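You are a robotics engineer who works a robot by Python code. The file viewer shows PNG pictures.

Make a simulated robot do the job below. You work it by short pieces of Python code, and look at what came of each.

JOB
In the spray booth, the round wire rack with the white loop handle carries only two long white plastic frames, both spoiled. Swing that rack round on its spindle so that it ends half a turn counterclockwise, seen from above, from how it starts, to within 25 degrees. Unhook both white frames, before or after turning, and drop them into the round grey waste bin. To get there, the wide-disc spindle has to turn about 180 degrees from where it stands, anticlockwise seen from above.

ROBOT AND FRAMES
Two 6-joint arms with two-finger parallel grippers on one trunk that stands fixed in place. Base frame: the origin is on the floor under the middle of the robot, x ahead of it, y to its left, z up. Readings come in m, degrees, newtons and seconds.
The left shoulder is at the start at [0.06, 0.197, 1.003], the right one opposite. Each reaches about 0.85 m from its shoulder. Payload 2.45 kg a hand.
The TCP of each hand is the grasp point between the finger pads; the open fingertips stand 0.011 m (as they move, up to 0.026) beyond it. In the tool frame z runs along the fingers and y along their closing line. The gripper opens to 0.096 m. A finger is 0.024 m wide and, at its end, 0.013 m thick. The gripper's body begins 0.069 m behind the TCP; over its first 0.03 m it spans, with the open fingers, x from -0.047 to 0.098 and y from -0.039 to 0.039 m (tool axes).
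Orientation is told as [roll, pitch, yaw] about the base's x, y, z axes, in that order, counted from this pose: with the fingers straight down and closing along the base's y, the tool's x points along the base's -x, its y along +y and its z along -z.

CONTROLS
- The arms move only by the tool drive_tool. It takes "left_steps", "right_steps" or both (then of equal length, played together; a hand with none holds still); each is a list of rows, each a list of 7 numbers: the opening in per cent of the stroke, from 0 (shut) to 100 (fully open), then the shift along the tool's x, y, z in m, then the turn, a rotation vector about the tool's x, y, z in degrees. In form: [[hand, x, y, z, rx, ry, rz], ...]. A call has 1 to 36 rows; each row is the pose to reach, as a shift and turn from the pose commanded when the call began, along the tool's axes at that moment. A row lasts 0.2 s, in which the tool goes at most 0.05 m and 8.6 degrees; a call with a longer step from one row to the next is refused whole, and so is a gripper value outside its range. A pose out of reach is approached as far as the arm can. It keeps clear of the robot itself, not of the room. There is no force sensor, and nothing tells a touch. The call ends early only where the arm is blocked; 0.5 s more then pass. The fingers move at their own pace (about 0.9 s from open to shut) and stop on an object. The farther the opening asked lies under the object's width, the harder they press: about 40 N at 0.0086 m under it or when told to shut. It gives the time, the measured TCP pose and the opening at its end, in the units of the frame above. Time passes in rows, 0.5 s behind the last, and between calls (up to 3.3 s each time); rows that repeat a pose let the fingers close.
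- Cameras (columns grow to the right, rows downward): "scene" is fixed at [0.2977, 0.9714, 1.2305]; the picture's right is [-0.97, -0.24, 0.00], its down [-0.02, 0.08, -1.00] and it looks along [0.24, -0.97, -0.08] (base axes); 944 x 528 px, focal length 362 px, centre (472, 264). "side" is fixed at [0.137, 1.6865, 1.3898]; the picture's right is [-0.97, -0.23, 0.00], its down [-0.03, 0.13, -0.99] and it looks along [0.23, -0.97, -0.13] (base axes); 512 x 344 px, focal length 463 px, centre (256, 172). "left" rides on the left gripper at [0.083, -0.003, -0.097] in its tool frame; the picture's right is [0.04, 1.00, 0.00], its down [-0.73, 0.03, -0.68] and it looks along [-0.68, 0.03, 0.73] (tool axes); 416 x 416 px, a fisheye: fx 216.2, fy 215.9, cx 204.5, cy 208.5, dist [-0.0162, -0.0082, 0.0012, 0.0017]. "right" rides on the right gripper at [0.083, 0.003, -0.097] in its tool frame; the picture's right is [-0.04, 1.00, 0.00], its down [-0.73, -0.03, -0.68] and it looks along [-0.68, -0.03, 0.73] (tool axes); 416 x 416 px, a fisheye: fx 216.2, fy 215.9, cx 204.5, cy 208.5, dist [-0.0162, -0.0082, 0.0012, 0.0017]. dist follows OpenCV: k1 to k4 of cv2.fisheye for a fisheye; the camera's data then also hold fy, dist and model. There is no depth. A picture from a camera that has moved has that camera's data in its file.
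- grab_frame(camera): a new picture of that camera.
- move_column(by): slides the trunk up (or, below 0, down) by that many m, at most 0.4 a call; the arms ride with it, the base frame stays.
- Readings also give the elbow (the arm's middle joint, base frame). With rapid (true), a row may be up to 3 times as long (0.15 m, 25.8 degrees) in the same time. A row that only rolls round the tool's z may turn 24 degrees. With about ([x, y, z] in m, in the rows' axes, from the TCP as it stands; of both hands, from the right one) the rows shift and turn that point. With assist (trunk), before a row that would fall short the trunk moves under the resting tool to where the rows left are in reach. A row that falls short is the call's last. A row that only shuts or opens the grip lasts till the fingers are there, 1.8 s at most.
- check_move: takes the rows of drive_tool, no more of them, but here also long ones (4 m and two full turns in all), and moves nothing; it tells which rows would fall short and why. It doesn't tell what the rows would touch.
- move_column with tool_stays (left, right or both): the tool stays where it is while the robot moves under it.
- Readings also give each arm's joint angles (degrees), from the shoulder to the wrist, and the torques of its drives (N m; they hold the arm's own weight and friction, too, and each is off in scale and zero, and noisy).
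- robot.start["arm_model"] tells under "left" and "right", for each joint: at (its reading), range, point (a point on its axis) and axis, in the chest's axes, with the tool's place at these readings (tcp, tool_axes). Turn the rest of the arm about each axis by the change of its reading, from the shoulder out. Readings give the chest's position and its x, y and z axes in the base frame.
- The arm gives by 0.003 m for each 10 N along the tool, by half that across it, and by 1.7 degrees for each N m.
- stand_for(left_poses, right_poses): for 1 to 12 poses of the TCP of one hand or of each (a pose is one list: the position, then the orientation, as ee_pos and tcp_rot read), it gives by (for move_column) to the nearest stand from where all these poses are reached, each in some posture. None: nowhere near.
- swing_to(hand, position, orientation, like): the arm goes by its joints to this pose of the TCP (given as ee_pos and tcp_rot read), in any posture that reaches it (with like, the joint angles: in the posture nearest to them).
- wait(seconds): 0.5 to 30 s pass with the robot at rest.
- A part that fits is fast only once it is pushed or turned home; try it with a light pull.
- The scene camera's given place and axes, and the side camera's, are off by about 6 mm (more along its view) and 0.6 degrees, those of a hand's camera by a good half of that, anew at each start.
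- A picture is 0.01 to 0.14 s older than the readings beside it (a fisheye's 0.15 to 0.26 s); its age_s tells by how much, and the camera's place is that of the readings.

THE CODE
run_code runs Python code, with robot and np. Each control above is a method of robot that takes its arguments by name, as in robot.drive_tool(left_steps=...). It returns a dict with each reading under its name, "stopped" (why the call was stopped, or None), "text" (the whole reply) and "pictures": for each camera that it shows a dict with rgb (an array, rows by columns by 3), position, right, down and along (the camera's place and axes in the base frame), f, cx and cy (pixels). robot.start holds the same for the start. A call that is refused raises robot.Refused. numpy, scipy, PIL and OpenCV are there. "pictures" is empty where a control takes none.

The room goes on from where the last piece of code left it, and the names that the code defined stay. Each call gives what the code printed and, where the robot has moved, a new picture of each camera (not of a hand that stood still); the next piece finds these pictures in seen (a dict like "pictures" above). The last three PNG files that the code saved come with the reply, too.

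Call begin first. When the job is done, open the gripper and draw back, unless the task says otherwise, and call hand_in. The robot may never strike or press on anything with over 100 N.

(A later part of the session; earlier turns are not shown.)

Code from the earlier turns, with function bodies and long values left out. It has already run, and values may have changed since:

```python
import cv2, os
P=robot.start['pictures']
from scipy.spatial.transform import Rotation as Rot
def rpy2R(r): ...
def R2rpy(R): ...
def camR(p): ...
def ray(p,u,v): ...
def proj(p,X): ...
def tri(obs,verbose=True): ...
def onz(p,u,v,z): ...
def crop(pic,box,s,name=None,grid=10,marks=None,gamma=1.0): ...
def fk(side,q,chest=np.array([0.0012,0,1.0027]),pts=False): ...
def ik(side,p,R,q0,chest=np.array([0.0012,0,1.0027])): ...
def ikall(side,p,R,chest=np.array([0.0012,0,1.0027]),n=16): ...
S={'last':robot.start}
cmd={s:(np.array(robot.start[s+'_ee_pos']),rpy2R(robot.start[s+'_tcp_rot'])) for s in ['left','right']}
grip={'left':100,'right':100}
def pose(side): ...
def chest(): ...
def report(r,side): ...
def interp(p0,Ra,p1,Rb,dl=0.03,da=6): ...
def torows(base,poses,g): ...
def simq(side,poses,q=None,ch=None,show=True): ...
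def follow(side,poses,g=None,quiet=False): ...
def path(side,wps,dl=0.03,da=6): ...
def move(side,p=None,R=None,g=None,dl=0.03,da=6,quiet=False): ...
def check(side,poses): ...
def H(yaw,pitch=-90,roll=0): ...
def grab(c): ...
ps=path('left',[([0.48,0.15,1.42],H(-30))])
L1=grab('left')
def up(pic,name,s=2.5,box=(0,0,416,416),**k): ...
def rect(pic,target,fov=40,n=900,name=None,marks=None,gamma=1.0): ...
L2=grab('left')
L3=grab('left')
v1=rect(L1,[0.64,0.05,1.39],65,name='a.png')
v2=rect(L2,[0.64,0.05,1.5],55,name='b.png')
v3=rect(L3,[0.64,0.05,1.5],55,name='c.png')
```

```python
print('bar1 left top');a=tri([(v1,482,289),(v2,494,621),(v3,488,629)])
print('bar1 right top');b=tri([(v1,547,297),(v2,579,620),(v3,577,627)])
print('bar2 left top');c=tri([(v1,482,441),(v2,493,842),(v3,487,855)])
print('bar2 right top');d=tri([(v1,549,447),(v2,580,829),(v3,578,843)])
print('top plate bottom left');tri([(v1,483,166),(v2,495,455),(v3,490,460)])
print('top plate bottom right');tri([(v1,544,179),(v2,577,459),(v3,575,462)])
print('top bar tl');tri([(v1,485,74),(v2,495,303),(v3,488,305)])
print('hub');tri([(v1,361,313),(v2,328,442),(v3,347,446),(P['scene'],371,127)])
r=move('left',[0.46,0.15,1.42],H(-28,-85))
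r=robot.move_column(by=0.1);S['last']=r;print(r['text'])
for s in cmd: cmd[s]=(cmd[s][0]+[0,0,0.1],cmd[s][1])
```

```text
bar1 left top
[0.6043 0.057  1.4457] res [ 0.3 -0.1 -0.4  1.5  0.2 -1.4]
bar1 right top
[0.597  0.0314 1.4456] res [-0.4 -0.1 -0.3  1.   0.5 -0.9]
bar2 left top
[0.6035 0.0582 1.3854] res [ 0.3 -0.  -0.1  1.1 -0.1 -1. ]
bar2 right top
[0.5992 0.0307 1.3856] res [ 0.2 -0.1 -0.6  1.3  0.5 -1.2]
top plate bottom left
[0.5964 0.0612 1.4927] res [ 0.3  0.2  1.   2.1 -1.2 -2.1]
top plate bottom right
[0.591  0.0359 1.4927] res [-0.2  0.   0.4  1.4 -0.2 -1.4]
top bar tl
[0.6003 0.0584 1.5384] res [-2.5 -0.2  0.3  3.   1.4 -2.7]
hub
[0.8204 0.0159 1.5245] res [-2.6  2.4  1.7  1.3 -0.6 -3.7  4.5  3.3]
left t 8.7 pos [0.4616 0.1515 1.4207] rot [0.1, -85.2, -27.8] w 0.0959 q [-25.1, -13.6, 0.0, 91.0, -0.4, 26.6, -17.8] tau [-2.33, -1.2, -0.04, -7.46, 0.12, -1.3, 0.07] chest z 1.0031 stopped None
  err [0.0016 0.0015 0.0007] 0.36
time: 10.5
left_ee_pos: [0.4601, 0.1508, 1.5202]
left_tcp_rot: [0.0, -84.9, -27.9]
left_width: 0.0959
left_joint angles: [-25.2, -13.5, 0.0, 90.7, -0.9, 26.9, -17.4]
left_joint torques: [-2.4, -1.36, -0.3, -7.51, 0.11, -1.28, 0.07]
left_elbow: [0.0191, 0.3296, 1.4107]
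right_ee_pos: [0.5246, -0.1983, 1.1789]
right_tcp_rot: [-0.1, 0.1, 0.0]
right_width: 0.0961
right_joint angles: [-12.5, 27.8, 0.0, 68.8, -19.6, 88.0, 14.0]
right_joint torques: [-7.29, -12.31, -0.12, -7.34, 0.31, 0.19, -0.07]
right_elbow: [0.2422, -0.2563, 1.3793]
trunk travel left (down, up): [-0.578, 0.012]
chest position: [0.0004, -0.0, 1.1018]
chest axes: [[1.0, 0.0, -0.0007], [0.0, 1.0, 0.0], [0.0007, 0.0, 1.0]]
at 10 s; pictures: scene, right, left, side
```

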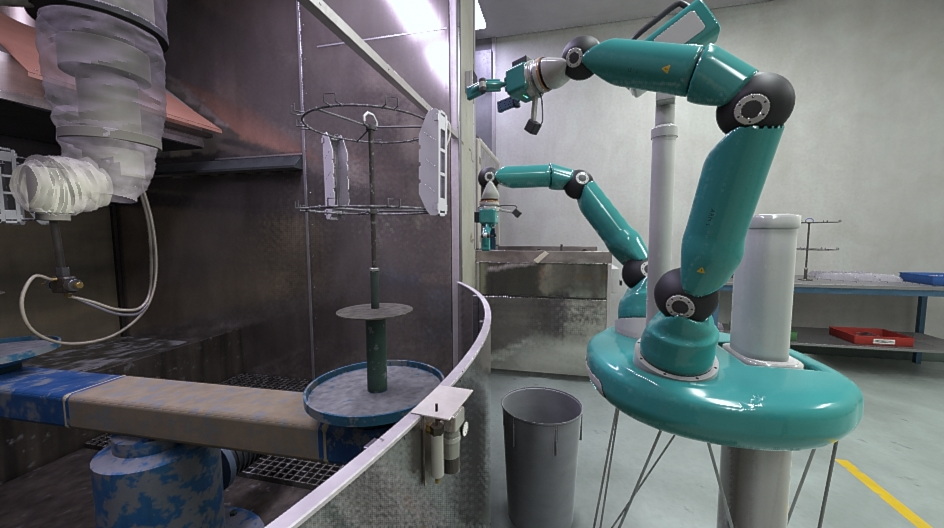

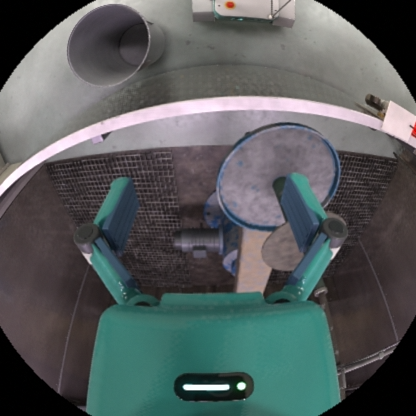

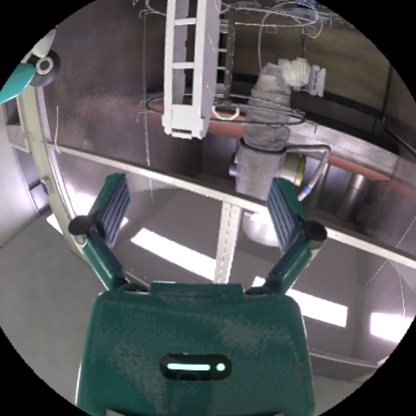

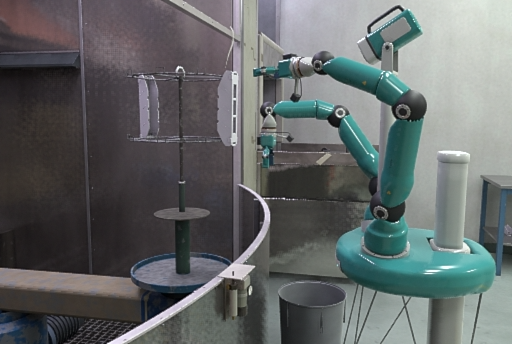

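```python
L4=seen['left']
ps=path('left',[([0.46,0.15,1.52],H(-25,-90,90)),([0.46,0.15,1.54],H(-22,-90,180))],da=8)
simq('left',ps)
ps2=ps+interp(*ps[-1],np.array([0.54,0.09,1.585]),H(-20,-92,180))
simq('left',ps2)
check('left',ps2)
```

```text
0 [-26.0, -14.0, 0.0, 92.0, -2.0, 26.0, -23.0] 0.0
4 [-27.0, -14.0, 0.0, 94.0, -9.0, 23.0, -47.0] 0.0
8 [-27.0, -15.0, 0.0, 96.0, -12.0, 19.0, -74.0] 0.0
12 [-27.0, -15.0, 0.0, 97.0, -12.0, 17.0, -104.0] 0.0
16 [-28.0, -15.0, 0.0, 95.0, -19.0, 19.0, -127.0] 0.0
20 [-30.0, -14.0, 0.0, 94.0, -25.0, 20.0, -151.0] 0.0
23 [-31.0, -14.0, 0.0, 93.0, -29.0, 21.0, -170.0] 0.0
0 [-26.0, -14.0, 0.0, 92.0, -2.0, 26.0, -23.0] 0.0
4 [-27.0, -14.0, 0.0, 94.0, -9.0, 23.0, -47.0] 0.0
8 [-27.0, -15.0, 0.0, 96.0, -12.0, 19.0, -74.0] 0.0
12 [-27.0, -15.0, 0.0, 97.0, -12.0, 17.0, -104.0] 0.0
16 [-28.0, -15.0, 0.0, 95.0, -19.0, 19.0, -127.0] 0.0
20 [-30.0, -14.0, 0.0, 94.0, -25.0, 20.0, -151.0] 0.0
24 [-32.0, -9.0, 0.0, 88.0, -34.0, 21.0, -165.0] 0.0
27 [-35.0, 5.0, 0.0, 71.0, -40.0, 25.0, -160.0] 0.0
every row is in reach
at 10 s; pictures: scene, side
```

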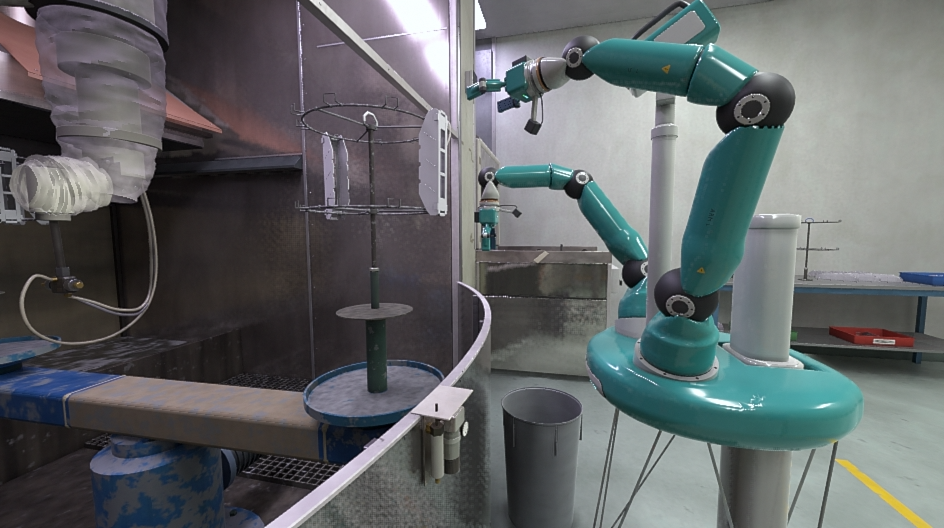

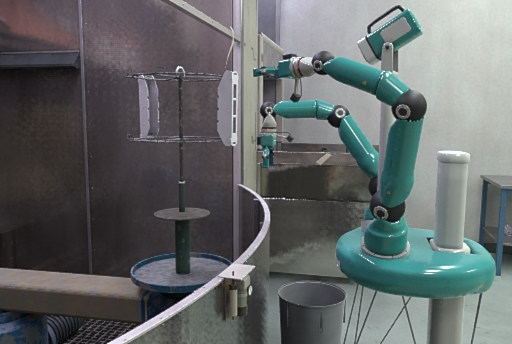

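```python
def plane(p,a,b):
    o,d1=ray(p,*a);_,d2=ray(p,*b);n=np.cross(d1,d2);n/=np.linalg.norm(n);return n,n@o
n1,c1=plane(P['scene'],(320,10),(430,110));n2,c2=plane(L1,(140,198),(340,272))
for y in [-0.5,0,0.5]:
    print(np.linalg.solve(np.array([n1,n2,[0,1,0]]),[c1,c2,y]).round(3))
r=follow('left',ps2)
L5=grab('left')
v5=rect(L5,[0.70,0.04,1.5],65,name='a.png')
```

```text
[ 0.47 -0.5   1.4 ]
[0.421 0.    1.351]
[0.371 0.5   1.302]
left t 17.4 pos [0.5416 0.0904 1.5856] rot [-176.1, 88.3, -15.8] w 0.0959 q [-35.4, 5.5, 0.0, 69.6, -40.0, 25.5, -160.4] tau [-3.79, -4.25, -0.04, -7.25, -0.4, -1.26, 0.07] chest z 1.1019 stopped None
  err [0.0016 0.0004 0.0006] 0.44
at 17 s; pictures: scene, left, side, a.png
```

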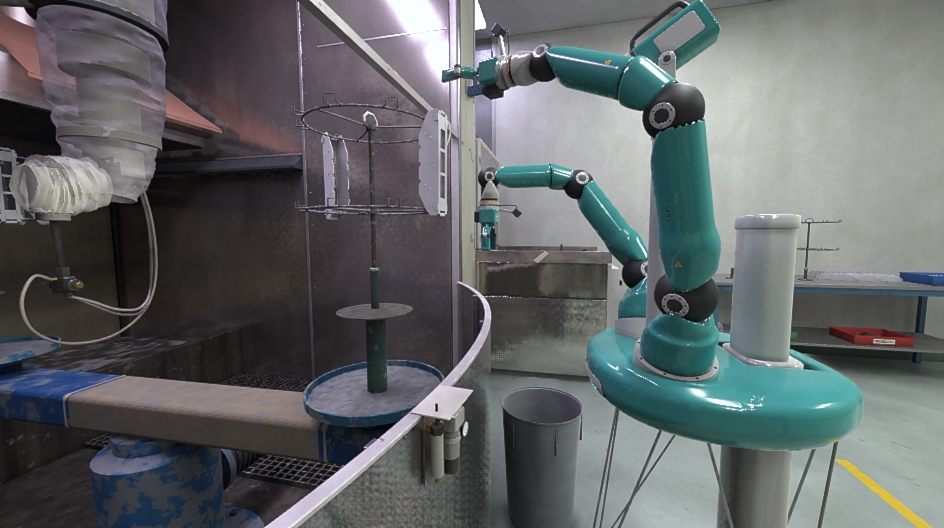

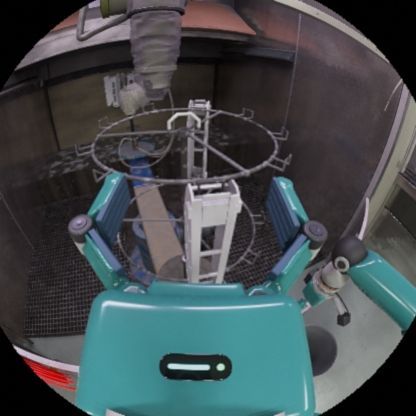

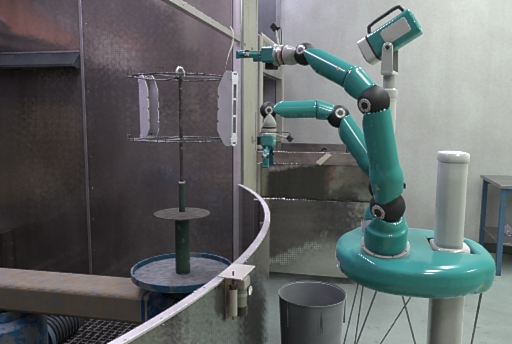

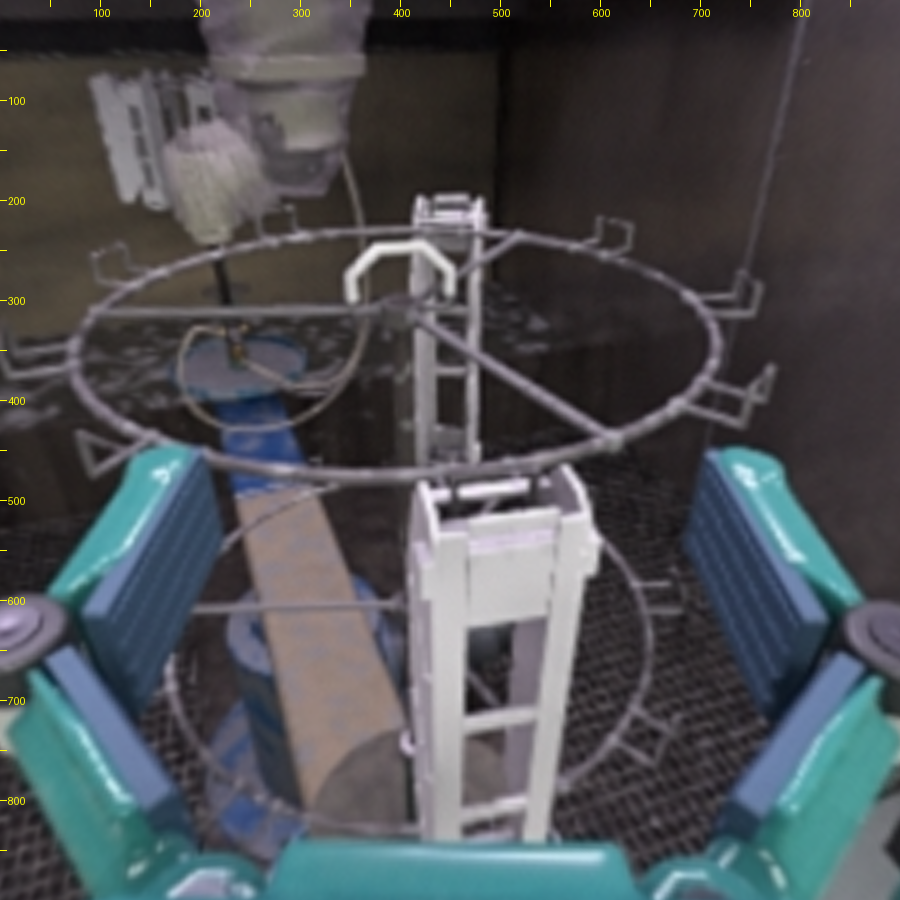

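```python
ps=path('left',[([0.585,0.07,1.59],H(-15,-95,180))])
simq('left',ps)
r=follow('left',ps)
L6=grab('left')
v6=rect(L6,[0.62,0.045,1.53],30,name='b.png')
v5=rect(L5,[0.62,0.045,1.53],28,name='a.png')
rect(L6,[1.03,-0.05,1.5],22,name='c.png');
```

```text
0 [-36.0, 9.0, 0.0, 67.0, -50.0, 24.0, -151.0] 0.0
1 [-36.0, 14.0, 0.0, 63.0, -58.0, 24.0, -144.0] 0.0
left t 18.3 pos [0.5869 0.0729 1.5914] rot [179.1, 85.3, -15.7] w 0.0959 q [-36.0, 14.4, 0.0, 61.4, -55.5, 25.0, -146.2] tau [-3.88, -5.99, -0.03, -7.12, -0.48, -1.28, 0.01] chest z 1.1019 stopped None
  err [0.0019 0.0029 0.0014] 0.37
at 18 s; pictures: scene, left, side, b.png, a.png, c.png
```

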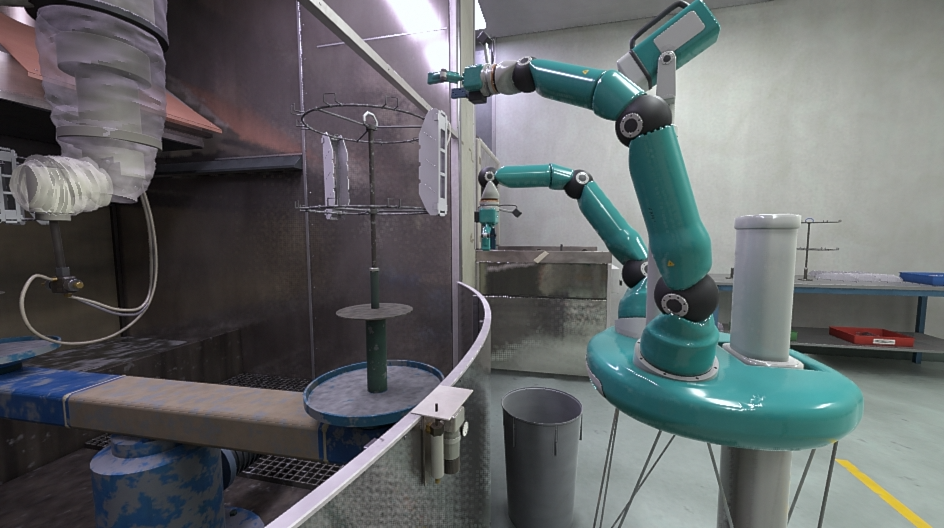

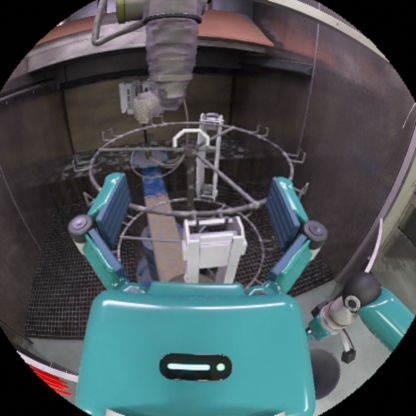

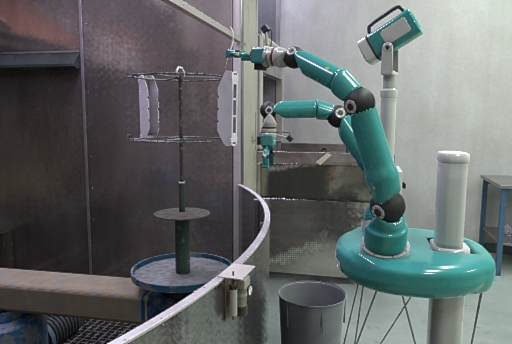

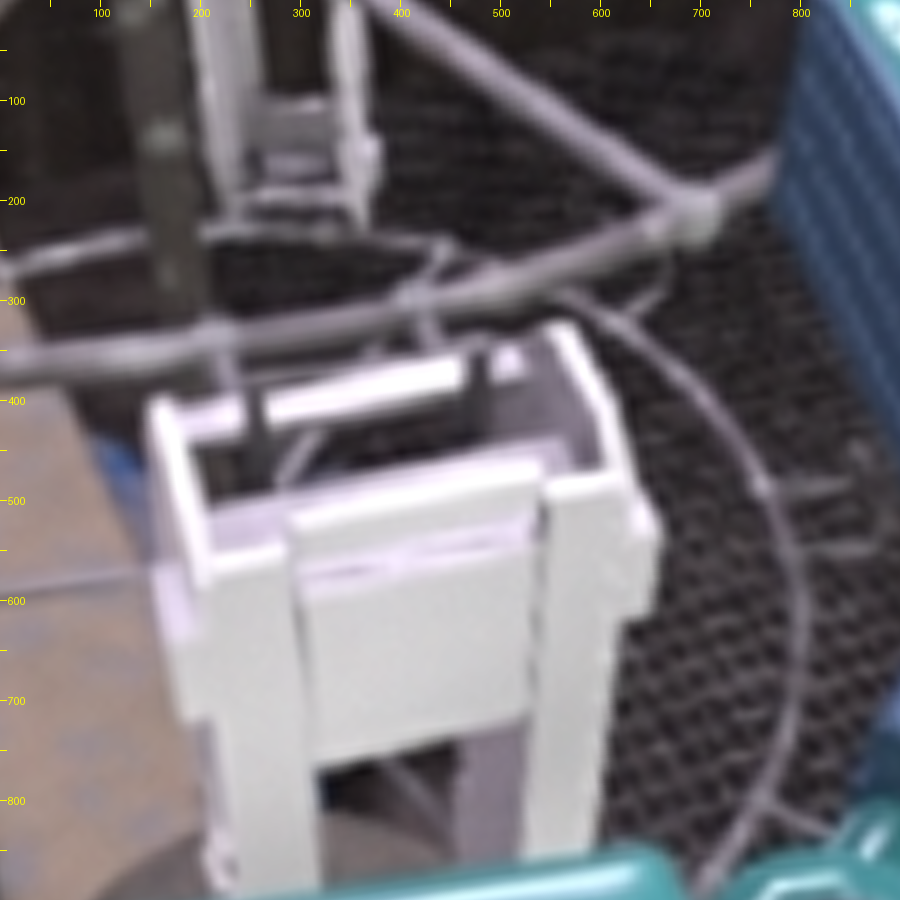

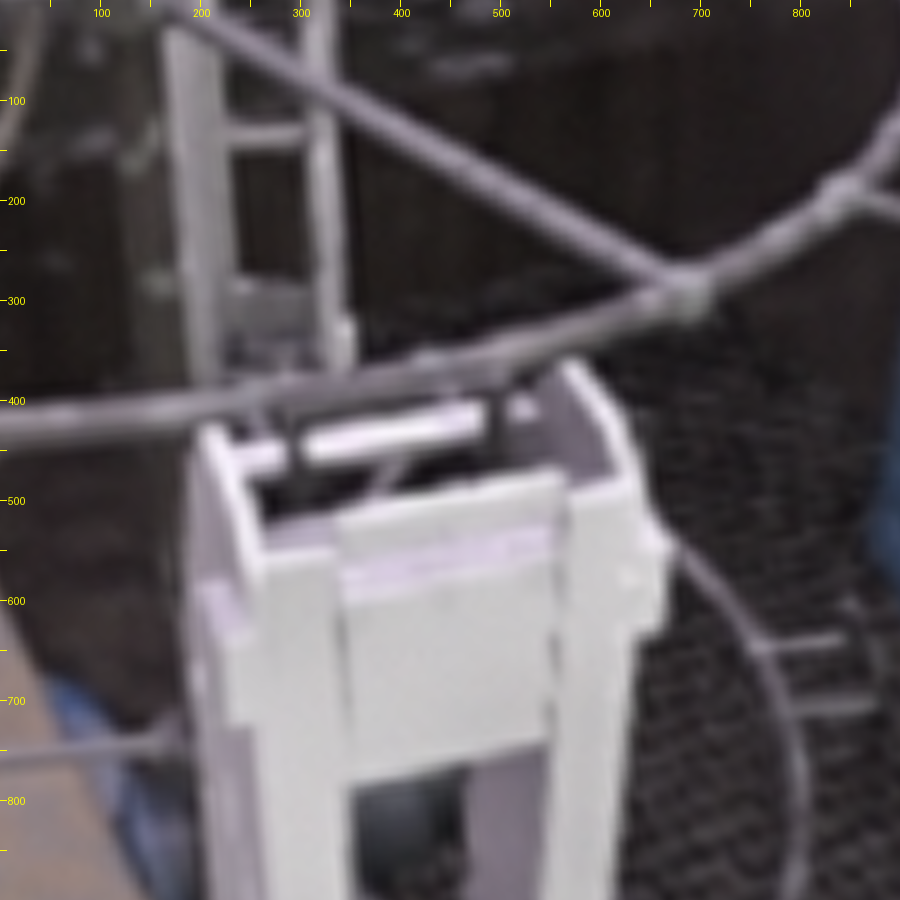

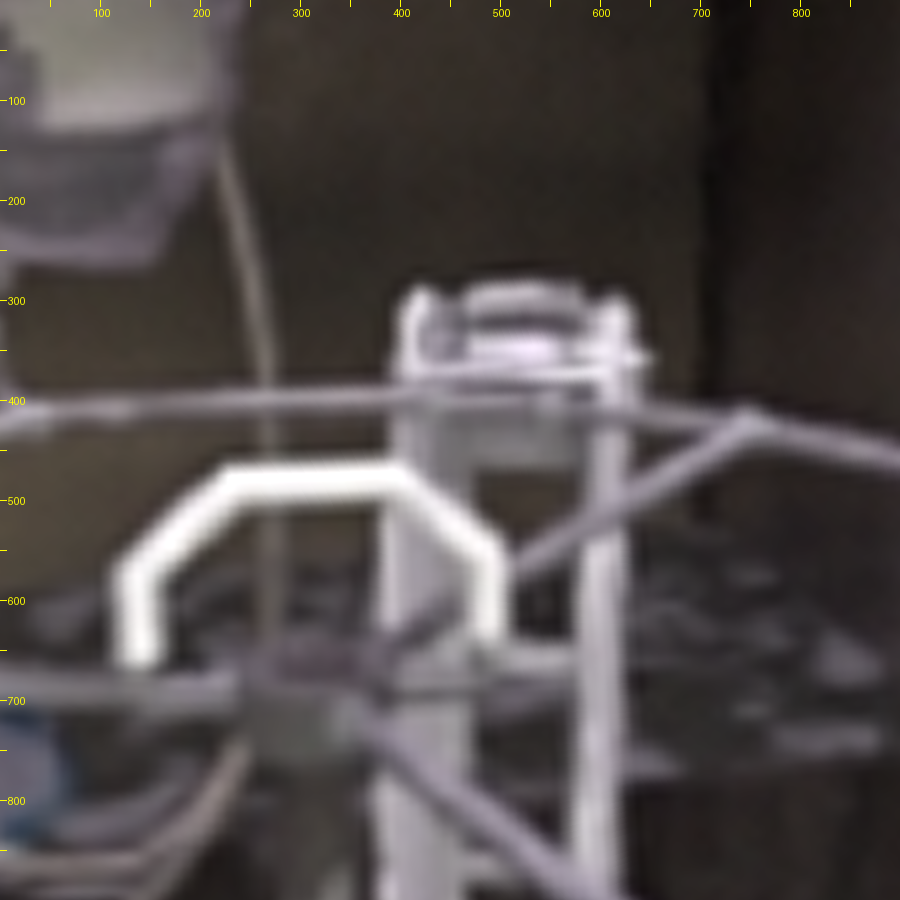

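```python
w5=rect(L5,[0.70,0.04,1.5],65)
w6=rect(L6,[0.78,0.02,1.5],75,name='a.png')
print('spoke end');tri([(v5,688,290),(v6,697,212)])
print('face top left');tri([(v5,258,555),(v6,207,560),(v2,461,315),(v3,455,315)])
print('face top right');tri([(v5,635,487),(v6,622,475),(v2,603,328),(v3,603,326)])
print('hook upright L at bar');tri([(v5,296,455),(v6,255,415)])
print('hook upright R at bar');tri([(v5,495,412),(v6,478,368)])
print('plate bottom left');tri([(v5,348,785),(v6,315,768),(v1,483,166),(v2,495,455),(v3,490,460)])
print('plate bottom right');tri([(v5,548,742),(v6,528,720),(v1,544,179),(v2,577,459),(v3,575,462)])
print('hub');tri([(w5,396,305),(v1,361,308),(v2,328,437),(v3,347,441)])
r=move('left',[0.50,0.22,1.58],H(-25,-90,180))
L7=grab('left')
w7=rect(L7,[0.78,0.02,1.45],65,name='b.png')
```

```text
spoke end
[ 0.6854 -0.0311  1.5002] res [-11.4  -0.1  10.7   0.5]
face top left
[0.6066 0.0762 1.5351] res [ -1.7 -13.9  22.9  15.  -28.3  -1.8 -30.6  -4.3]
face top right
[0.6003 0.0297 1.5348] res [ -2.8 -15.5  24.8  17.7 -31.7   2.7 -32.2   0.5]
hook upright L at bar
[0.6488 0.0585 1.5156] res [-17.7  -5.2  16.4   5. ]
hook upright R at bar
[0.6496 0.0258 1.5125] res [-14.1  -2.2  13.1   2.3]
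plate bottom left
[0.6047 0.0661 1.4946] res [  5.5 -11.2  27.2  16.  -22.    3.  -29.3  -2.6 -31.3  -6.9]
plate bottom right
[0.6008 0.039  1.4944] res [  4.1 -11.3  26.2  17.  -21.4   6.3 -28.6  -1.7 -28.9  -4.6]
hub
[0.8097 0.0237 1.5253] res [17.7  2.7 -6.8 -1.7 -4.   1.5 -7.1 -3.4]
!! time: 19.5
left_ee_pos: [0.5473, 0.1352, 1.5864]
left_tcp_rot: [-178.1, 87.2, -16.9]
left_width: 0.0959
left_joint angles: [-28.8, 3.0, 0.0, 70.3, -27.1, 22.5, -173.1]
left_joint torques: [-3.6, -3.88, -0.11, -7.23, -0.22, -1.32, 0.06]
left_elbow: [0.1061, 0.2862, 1.4227]
left hand out of reach, approached as far as the arm can: row 3 (row 3: joint 6 at its end (1 is at the shoulder); short by 0.011 m and 1.0 degrees)
right_ee_pos: [0.5243, -0.1962, 1.1798]
right_tcp_rot: [-0.1, 0.1, 0.0]
right_width: 0.0961
right_joint angles: [-12.5, 27.8, 0.0, 68.8, -19.6, 88.1, 14.0]
right_joint torques: [-6.4, -12.46, -0.04, -6.58, 0.23, 0.03, 0.0]
right_elbow: [0.2422, -0.2563, 1.3793]
left joints allow a turn about the tool's z of: [0.0, -340.0]
trunk travel left (down, up): [-0.578, 0.012]
chest position: [0.0006, -0.0001, 1.1018]
chest axes: [[1.0, 0.0, -0.0008], [0.0, 1.0, 0.0001], [0.0008, -0.0001, 1.0]]
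at 20 s; pictures: scene, left, side, a.png, b.png
```

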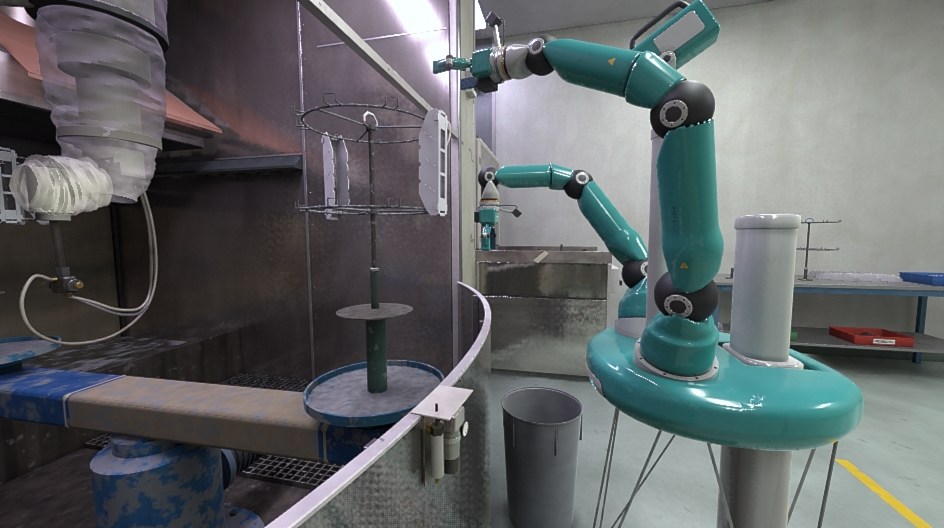

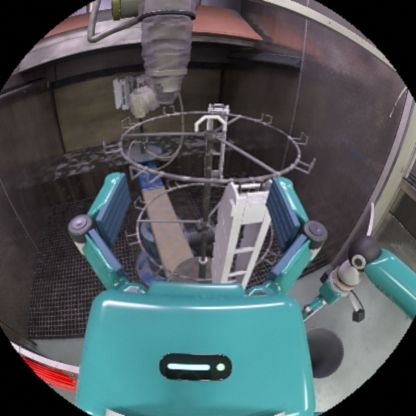

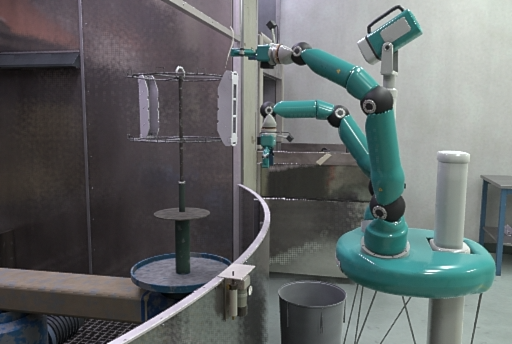

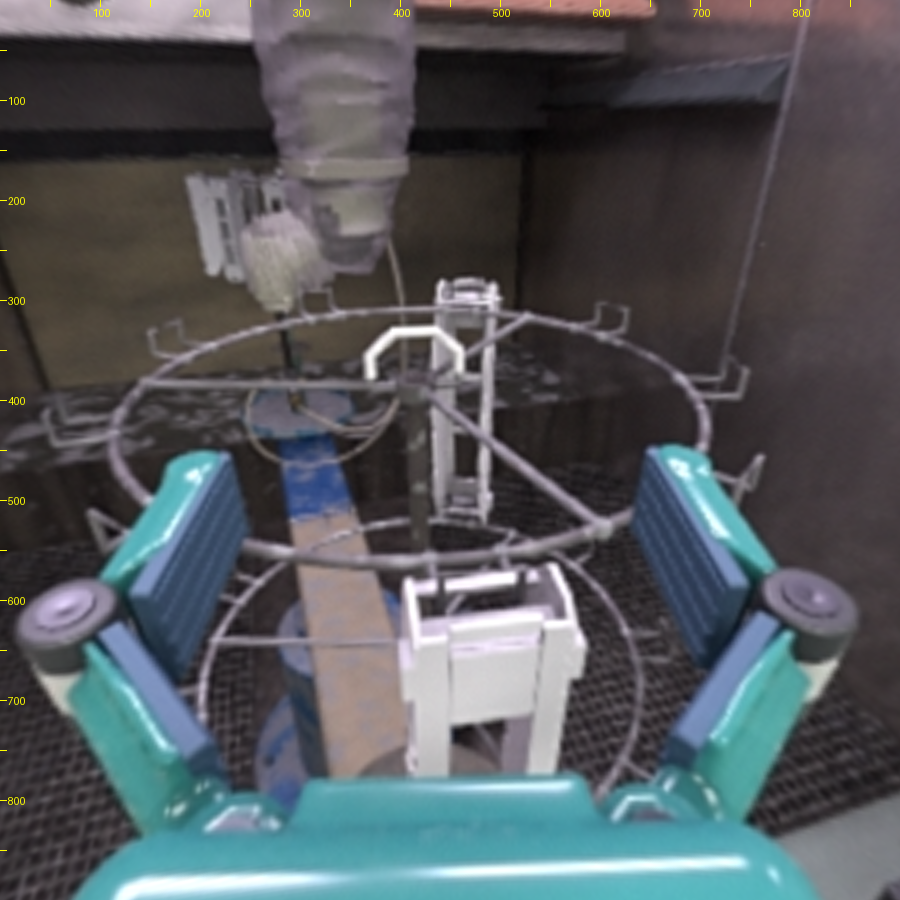

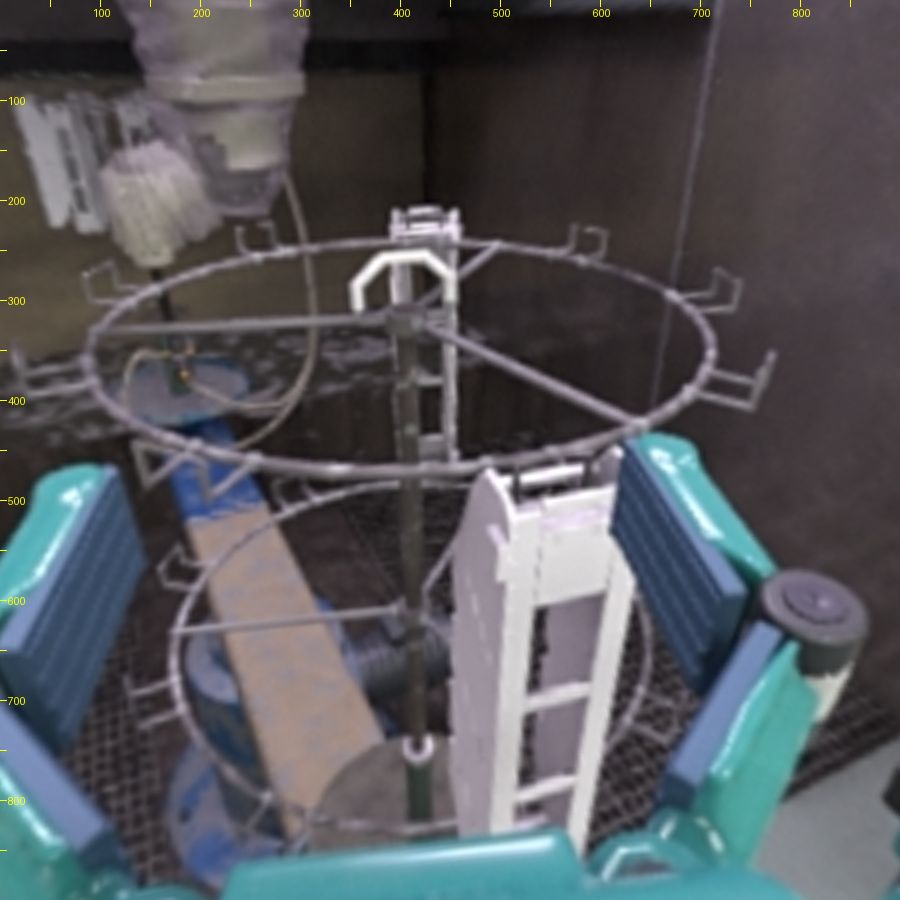

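```python
def look(c,t=0.5):
    r=robot.wait(seconds=t);S['last']=r
    return grab(c)
L7=look('left')
psl=path('left',[([0.50,0.20,1.585],H(-20,-90,130)),([0.47,0.27,1.55],H(-30,-85,90))],da=8)
simq('left',psl)
psr=path('right',[([0.50,-0.15,1.19],H(5,-45)),([0.53,-0.02,1.20],H(8,-85))])
simq('right',psr)
for ch in [0,-0.1,-0.2]:
  for p,R in [([0.62,0.04,1.2],H(0,-90)),([0.62,0.045,1.41],H(-8,-90)),([0.62,0.045,1.44],H(-8,-90)),([0.37,-0.52,0.75],H(-50,-90))]:
    print(ch,p,[q.round().tolist() for q in ikall('right',p,R,chest()+[0,0,ch],8)])
```

```text
0 [-28.0, 2.0, 0.0, 71.0, -25.0, 23.0, -168.0] 0.0
2 [-26.0, -1.0, 0.0, 72.0, -19.0, 25.0, -160.0] 0.0
4 [-24.0, -4.0, 0.0, 73.0, -12.0, 27.0, -152.0] 0.0
6 [-21.0, -6.0, 0.0, 73.0, -5.0, 30.0, -144.0] 0.0
8 [-15.0, -8.0, 0.0, 73.0, 11.0, 35.0, -145.0] 0.0
10 [-6.0, -9.0, 0.0, 72.0, 25.0, 43.0, -145.0] 0.0
12 [3.0, -9.0, 0.0, 71.0, 38.0, 51.0, -142.0] 0.0
0 [-14.0, 23.0, 0.0, 77.0, -21.0, 80.0, 16.0] 0.0
2 [-16.0, 15.0, 0.0, 91.0, -25.0, 65.0, 20.0] 0.0
4 [-19.0, 9.0, 0.0, 103.0, -32.0, 50.0, 28.0] 0.0
6 [-21.0, 3.0, 0.0, 114.0, -46.0, 37.0, 41.0] 0.0
8 [-24.0, 2.0, 0.0, 123.0, -73.0, 28.0, 69.0] 0.0
10 [-29.0, 5.0, 0.0, 129.0, -110.0, 31.0, 108.0] 0.0
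12 [-33.0, 12.0, 0.0, 133.0, -134.0, 44.0, 133.0] 0.0
14 [-35.0, 21.0, 0.0, 134.0, -146.0, 61.0, 146.0] 0.0
0 [0.62, 0.04, 1.2] [[-37.0, 40.0, 0.0, 108.0, 42.0, -65.0, -41.0], [-37.0, 40.0, 0.0, 108.0, -138.0, 65.0, 139.0]]
0 [0.62, 0.045, 1.41] [[-47.0, 34.0, 0.0, 76.0, -107.0, 58.0, 96.0], [-47.0, 34.0, 0.0, 76.0, 73.0, -58.0, -84.0]]
0 [0.62, 0.045, 1.44] [[-47.0, 35.0, 0.0, 69.0, -103.0, 57.0, 88.0], [-47.0, 35.0, 0.0, 69.0, 77.0, -57.0, -92.0]]
0 [0.37, -0.52, 0.75] []
-0.1 [0.62, 0.04, 1.2] [[-41.0, 32.0, 0.0, 99.0, 52.0, -55.0, -57.0], [-41.0, 32.0, 0.0, 99.0, -128.0, 55.0, 123.0]]
-0.1 [0.62, 0.045, 1.41] [[-49.0, 39.0, 0.0, 47.0, -91.0, 57.0, 68.0], [-49.0, 39.0, 0.0, 47.0, 89.0, -57.0, -112.0]]
-0.1 [0.62, 0.045, 1.44] [[-50.0, 45.0, 0.0, 30.0, -84.0, 58.0, 55.0], [-50.0, 45.0, 0.0, 30.0, 96.0, -58.0, -126.0]]
-0.1 [0.37, -0.52, 0.75] []
-0.2 [0.62, 0.04, 1.2] [[-44.0, 29.0, 0.0, 84.0, -112.0, 48.0, 102.0], [-44.0, 29.0, 0.0, 84.0, 68.0, -48.0, -78.0]]
-0.2 [0.62, 0.045, 1.41] []
-0.2 [0.62, 0.045, 1.44] []
-0.2 [0.37, -0.52, 0.75] []
at 20 s; pictures: scene, side
```

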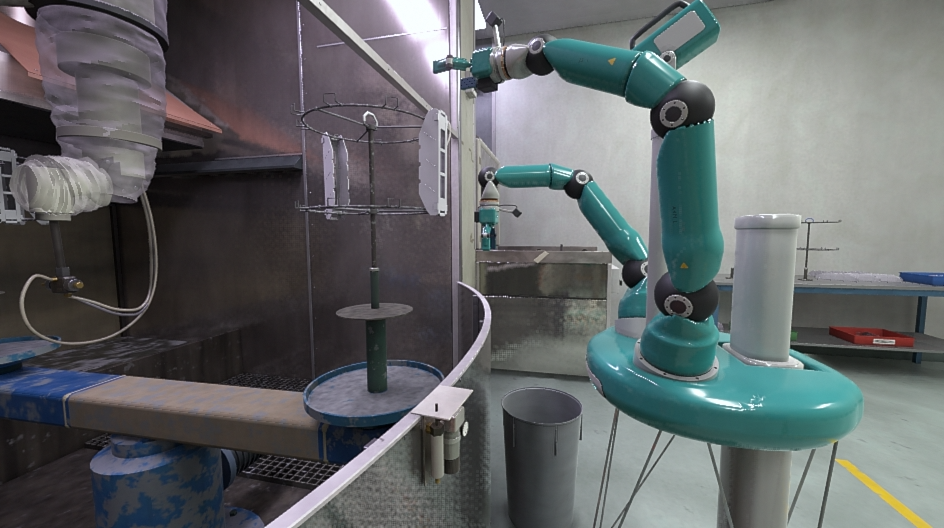

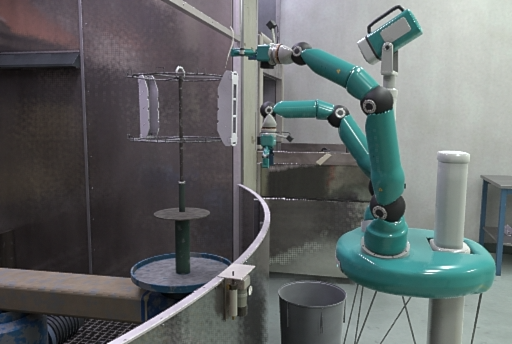

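```python
r=follow('left',psl)
psr=path('right',[([0.50,-0.15,1.19],H(5,-45)),([0.53,-0.02,1.20],H(8,-80))])
r=follow('right',psr)
R1=look('right')
u1=rect(R1,[0.64,0.045,1.36],70,name='a.png')
```

```text
left t 23.1 pos [0.4703 0.272  1.5492] rot [84.9, -0.3, -119.9] w 0.0959 q [3.6, -8.9, 0.0, 70.8, 38.6, 51.9, -142.3] tau [-2.66, -3.47, -0.04, -6.8, 1.01, -0.94, 0.05] chest z 1.1019 stopped None
  err [ 0.0003  0.002  -0.0008] 0.33
right t 27.1 pos [ 0.5316 -0.0207  1.2004] rot [0.2, -79.8, 7.6] w 0.0961 q [-36.1, 18.3, 0.0, 130.9, -139.1, 52.6, 139.6] tau [-4.65, -7.94, -0.39, -6.81, -0.49, 1.38, 0.03] chest z 1.1019 stopped None
  err [ 0.0016 -0.0007  0.0004] 0.29
at 28 s; pictures: scene, right, left, side, a.png
```

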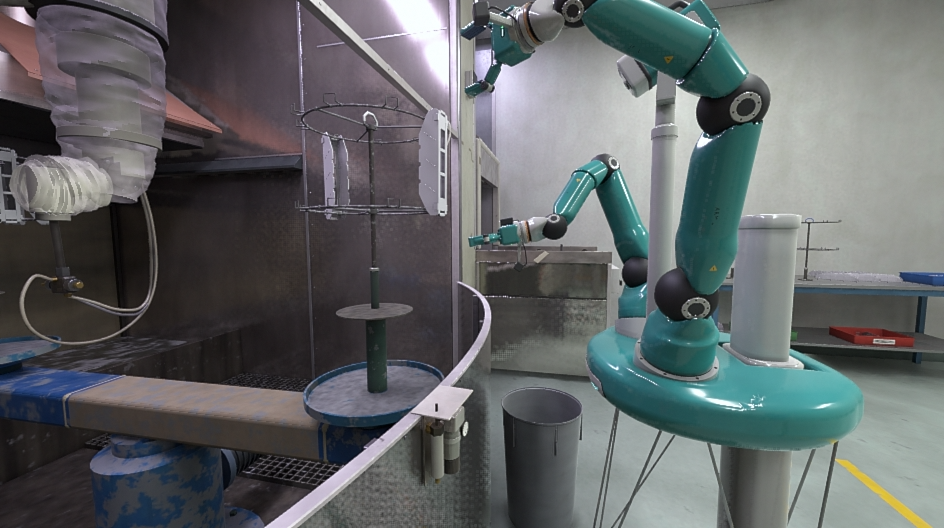

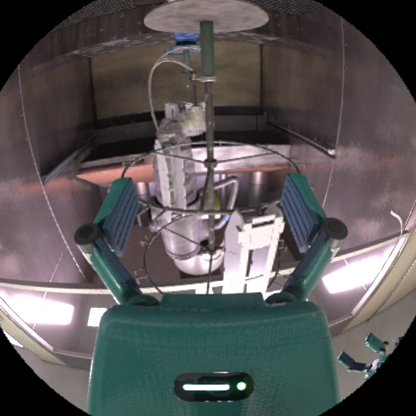

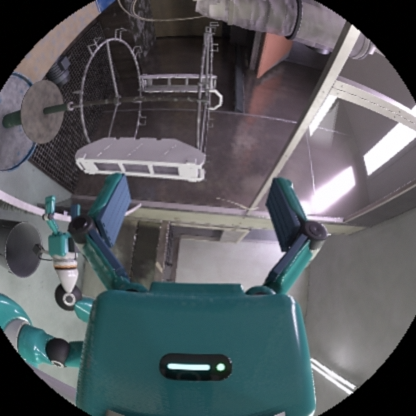

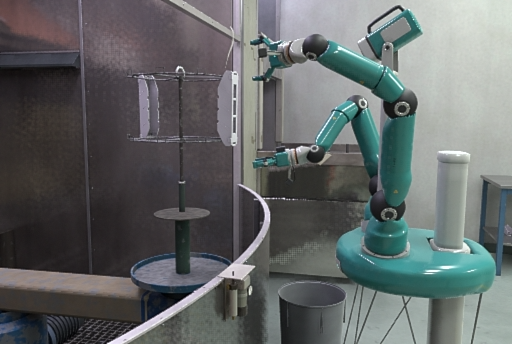

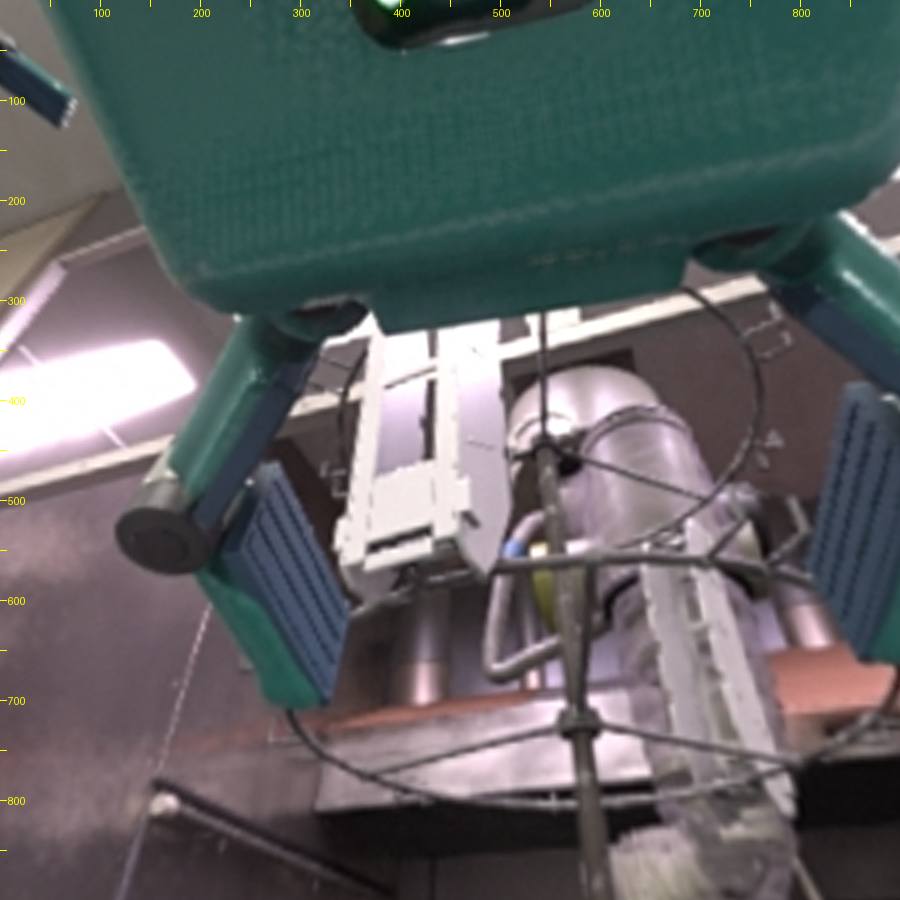

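```python
L8=seen['left']
psr=path('right',[([0.625,0.04,1.205],H(2,-92))])
simq('right',psr)
r=follow('right',psr)
R2=look('right')
u2=rect(R2,[0.62,0.045,1.28],32,name='a.png')
u1=rect(R1,[0.62,0.045,1.28],28,name='b.png')
rect(L8,[0.66,0.045,1.4],55,name='c.png');
```

```text
0 [-36.0, 24.0, 0.0, 126.0, -141.0, 57.0, 142.0] 0.0
1 [-36.0, 30.0, 0.0, 121.0, -142.0, 60.0, 142.0] 0.0
2 [-36.0, 35.0, 0.0, 115.0, -142.0, 63.0, 142.0] 0.0
3 [-36.0, 40.0, 0.0, 108.0, -143.0, 65.0, 141.0] 0.0
right t 29.0 pos [0.6253 0.0406 1.2069] rot [177.8, -88.0, -175.7] w 0.0961 q [-35.8, 39.9, 0.0, 107.5, -142.6, 64.2, 140.9] tau [-6.1, -13.72, -0.27, -6.34, -0.63, 1.3, 0.05] chest z 1.1022 stopped None
  err [0.0003 0.0006 0.0019] 0.13
at 30 s; pictures: scene, right, side, a.png, b.png, c.png
```

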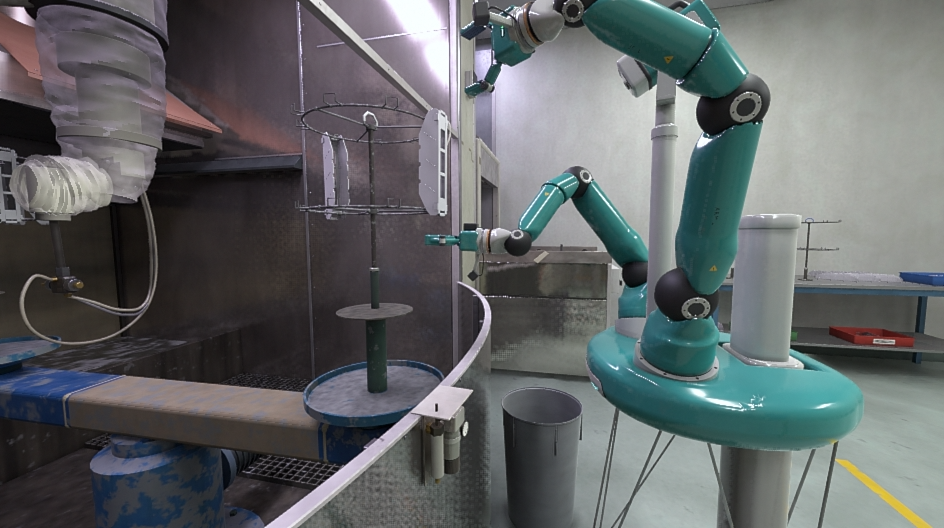

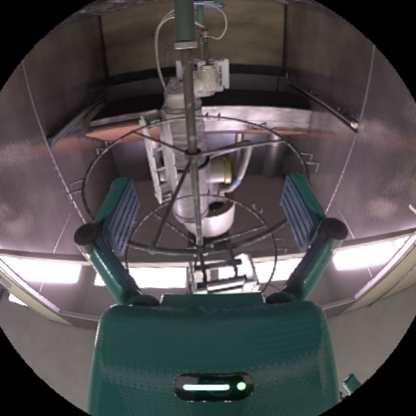

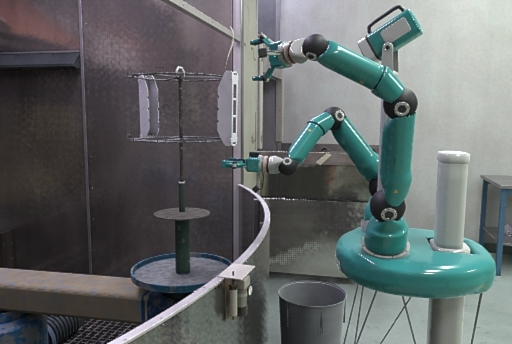

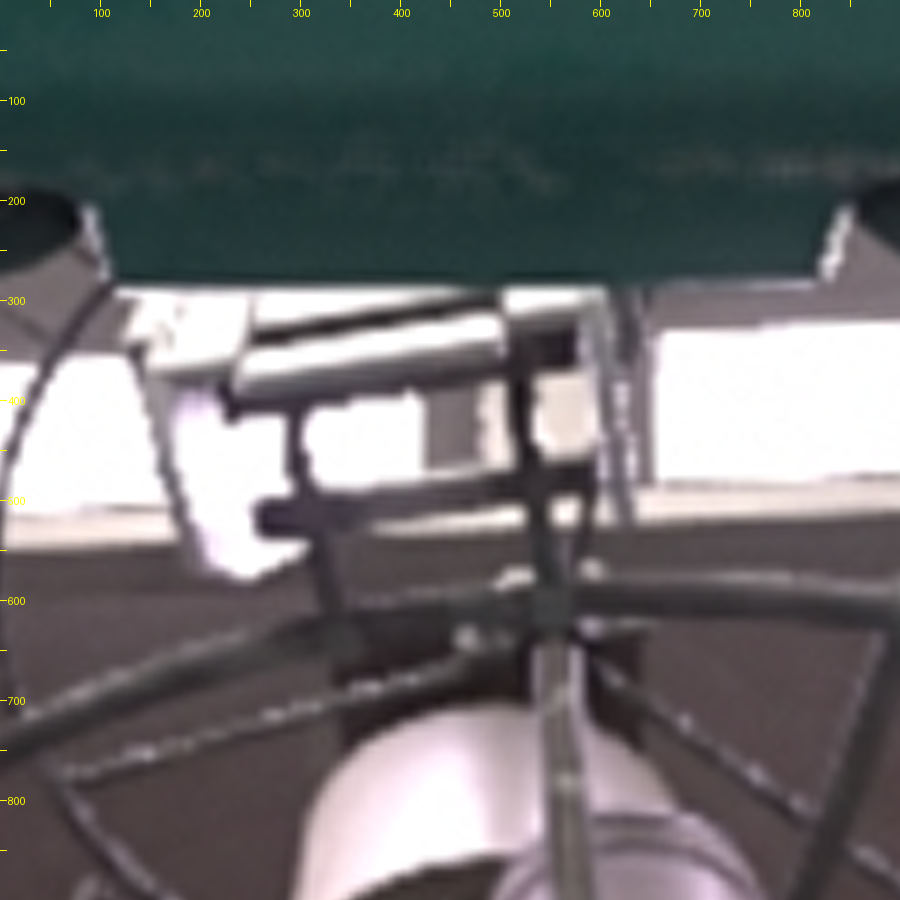

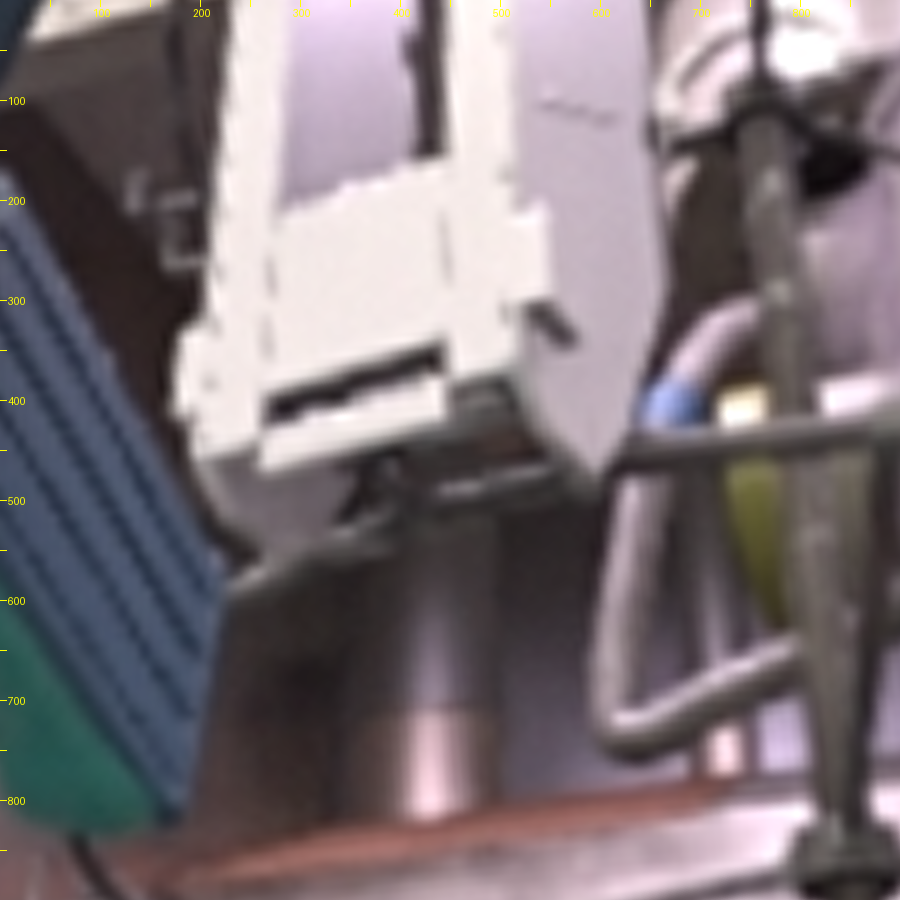

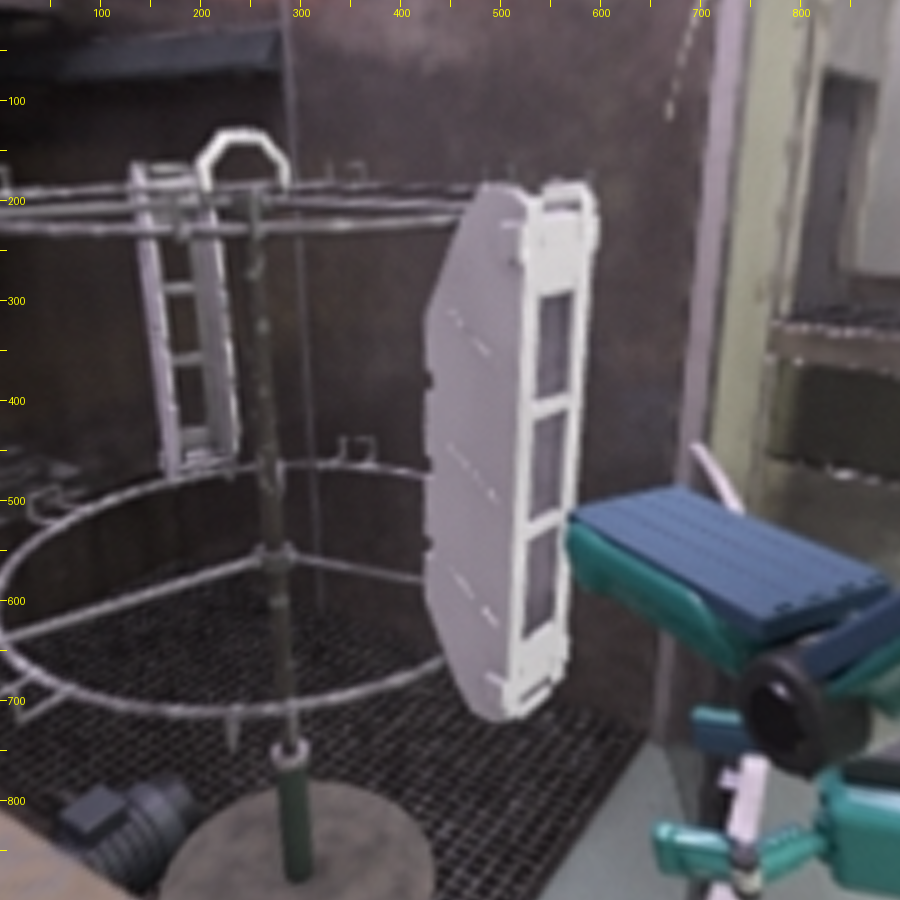

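```python
psr=path('right',[([0.53,0.02,1.21],H(0,-90)),([0.52,0.05,1.30],H(-5,-90))])
simq('right',psr)
r=follow('right',psr)
R3=look('right')
psr=path('right',[([0.52,0.057,1.41],H(-8,-90))])
r=follow('right',psr)
R4=look('right')
u3=rect(R3,[0.62,0.045,1.32],50,name='a.png')
u4=rect(R4,[0.62,0.045,1.42],80,name='b.png')
u2w=rect(R2,[0.80,0.02,1.30],85,name='c.png')
```

```text
0 [-37.0, 38.0, 0.0, 113.0, -141.0, 67.0, 142.0] 0.0
1 [-39.0, 35.0, 0.0, 118.0, -139.0, 69.0, 142.0] 0.0
2 [-42.0, 32.0, 0.0, 122.0, -136.0, 71.0, 143.0] 0.0
3 [-44.0, 30.0, 0.0, 126.0, -134.0, 73.0, 143.0] 0.0
4 [-46.0, 29.0, 0.0, 123.0, -129.0, 72.0, 138.0] 0.0
5 [-49.0, 28.0, 0.0, 120.0, -125.0, 71.0, 134.0] 0.0
6 [-51.0, 27.0, 0.0, 116.0, -120.0, 71.0, 129.0] 0.0
7 [-53.0, 27.0, 0.0, 112.0, -116.0, 71.0, 124.0] 0.0
right t 31.6 pos [0.5185 0.0512 1.3015] rot [25.4, -89.8, -30.4] w 0.0961 q [-53.2, 26.5, 0.0, 111.1, -115.7, 70.3, 122.7] tau [-3.98, -10.27, -0.28, -6.96, -0.89, 0.97, 0.0] chest z 1.1021 stopped None
  err [-0.0015  0.0012  0.0015] 0.2
right t 33.9 pos [0.5211 0.0564 1.4103] rot [58.3, -89.9, -66.3] w 0.0961 q [-57.1, 25.0, 0.0, 91.4, -104.3, 68.8, 100.0] tau [-4.69, -9.91, -0.08, -7.65, -0.94, 0.36, -0.05] chest z 1.1022 stopped None
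  err [ 0.0011 -0.0006  0.0003] 0.1
at 34 s; pictures: scene, right, side, a.png, b.png, c.png
```

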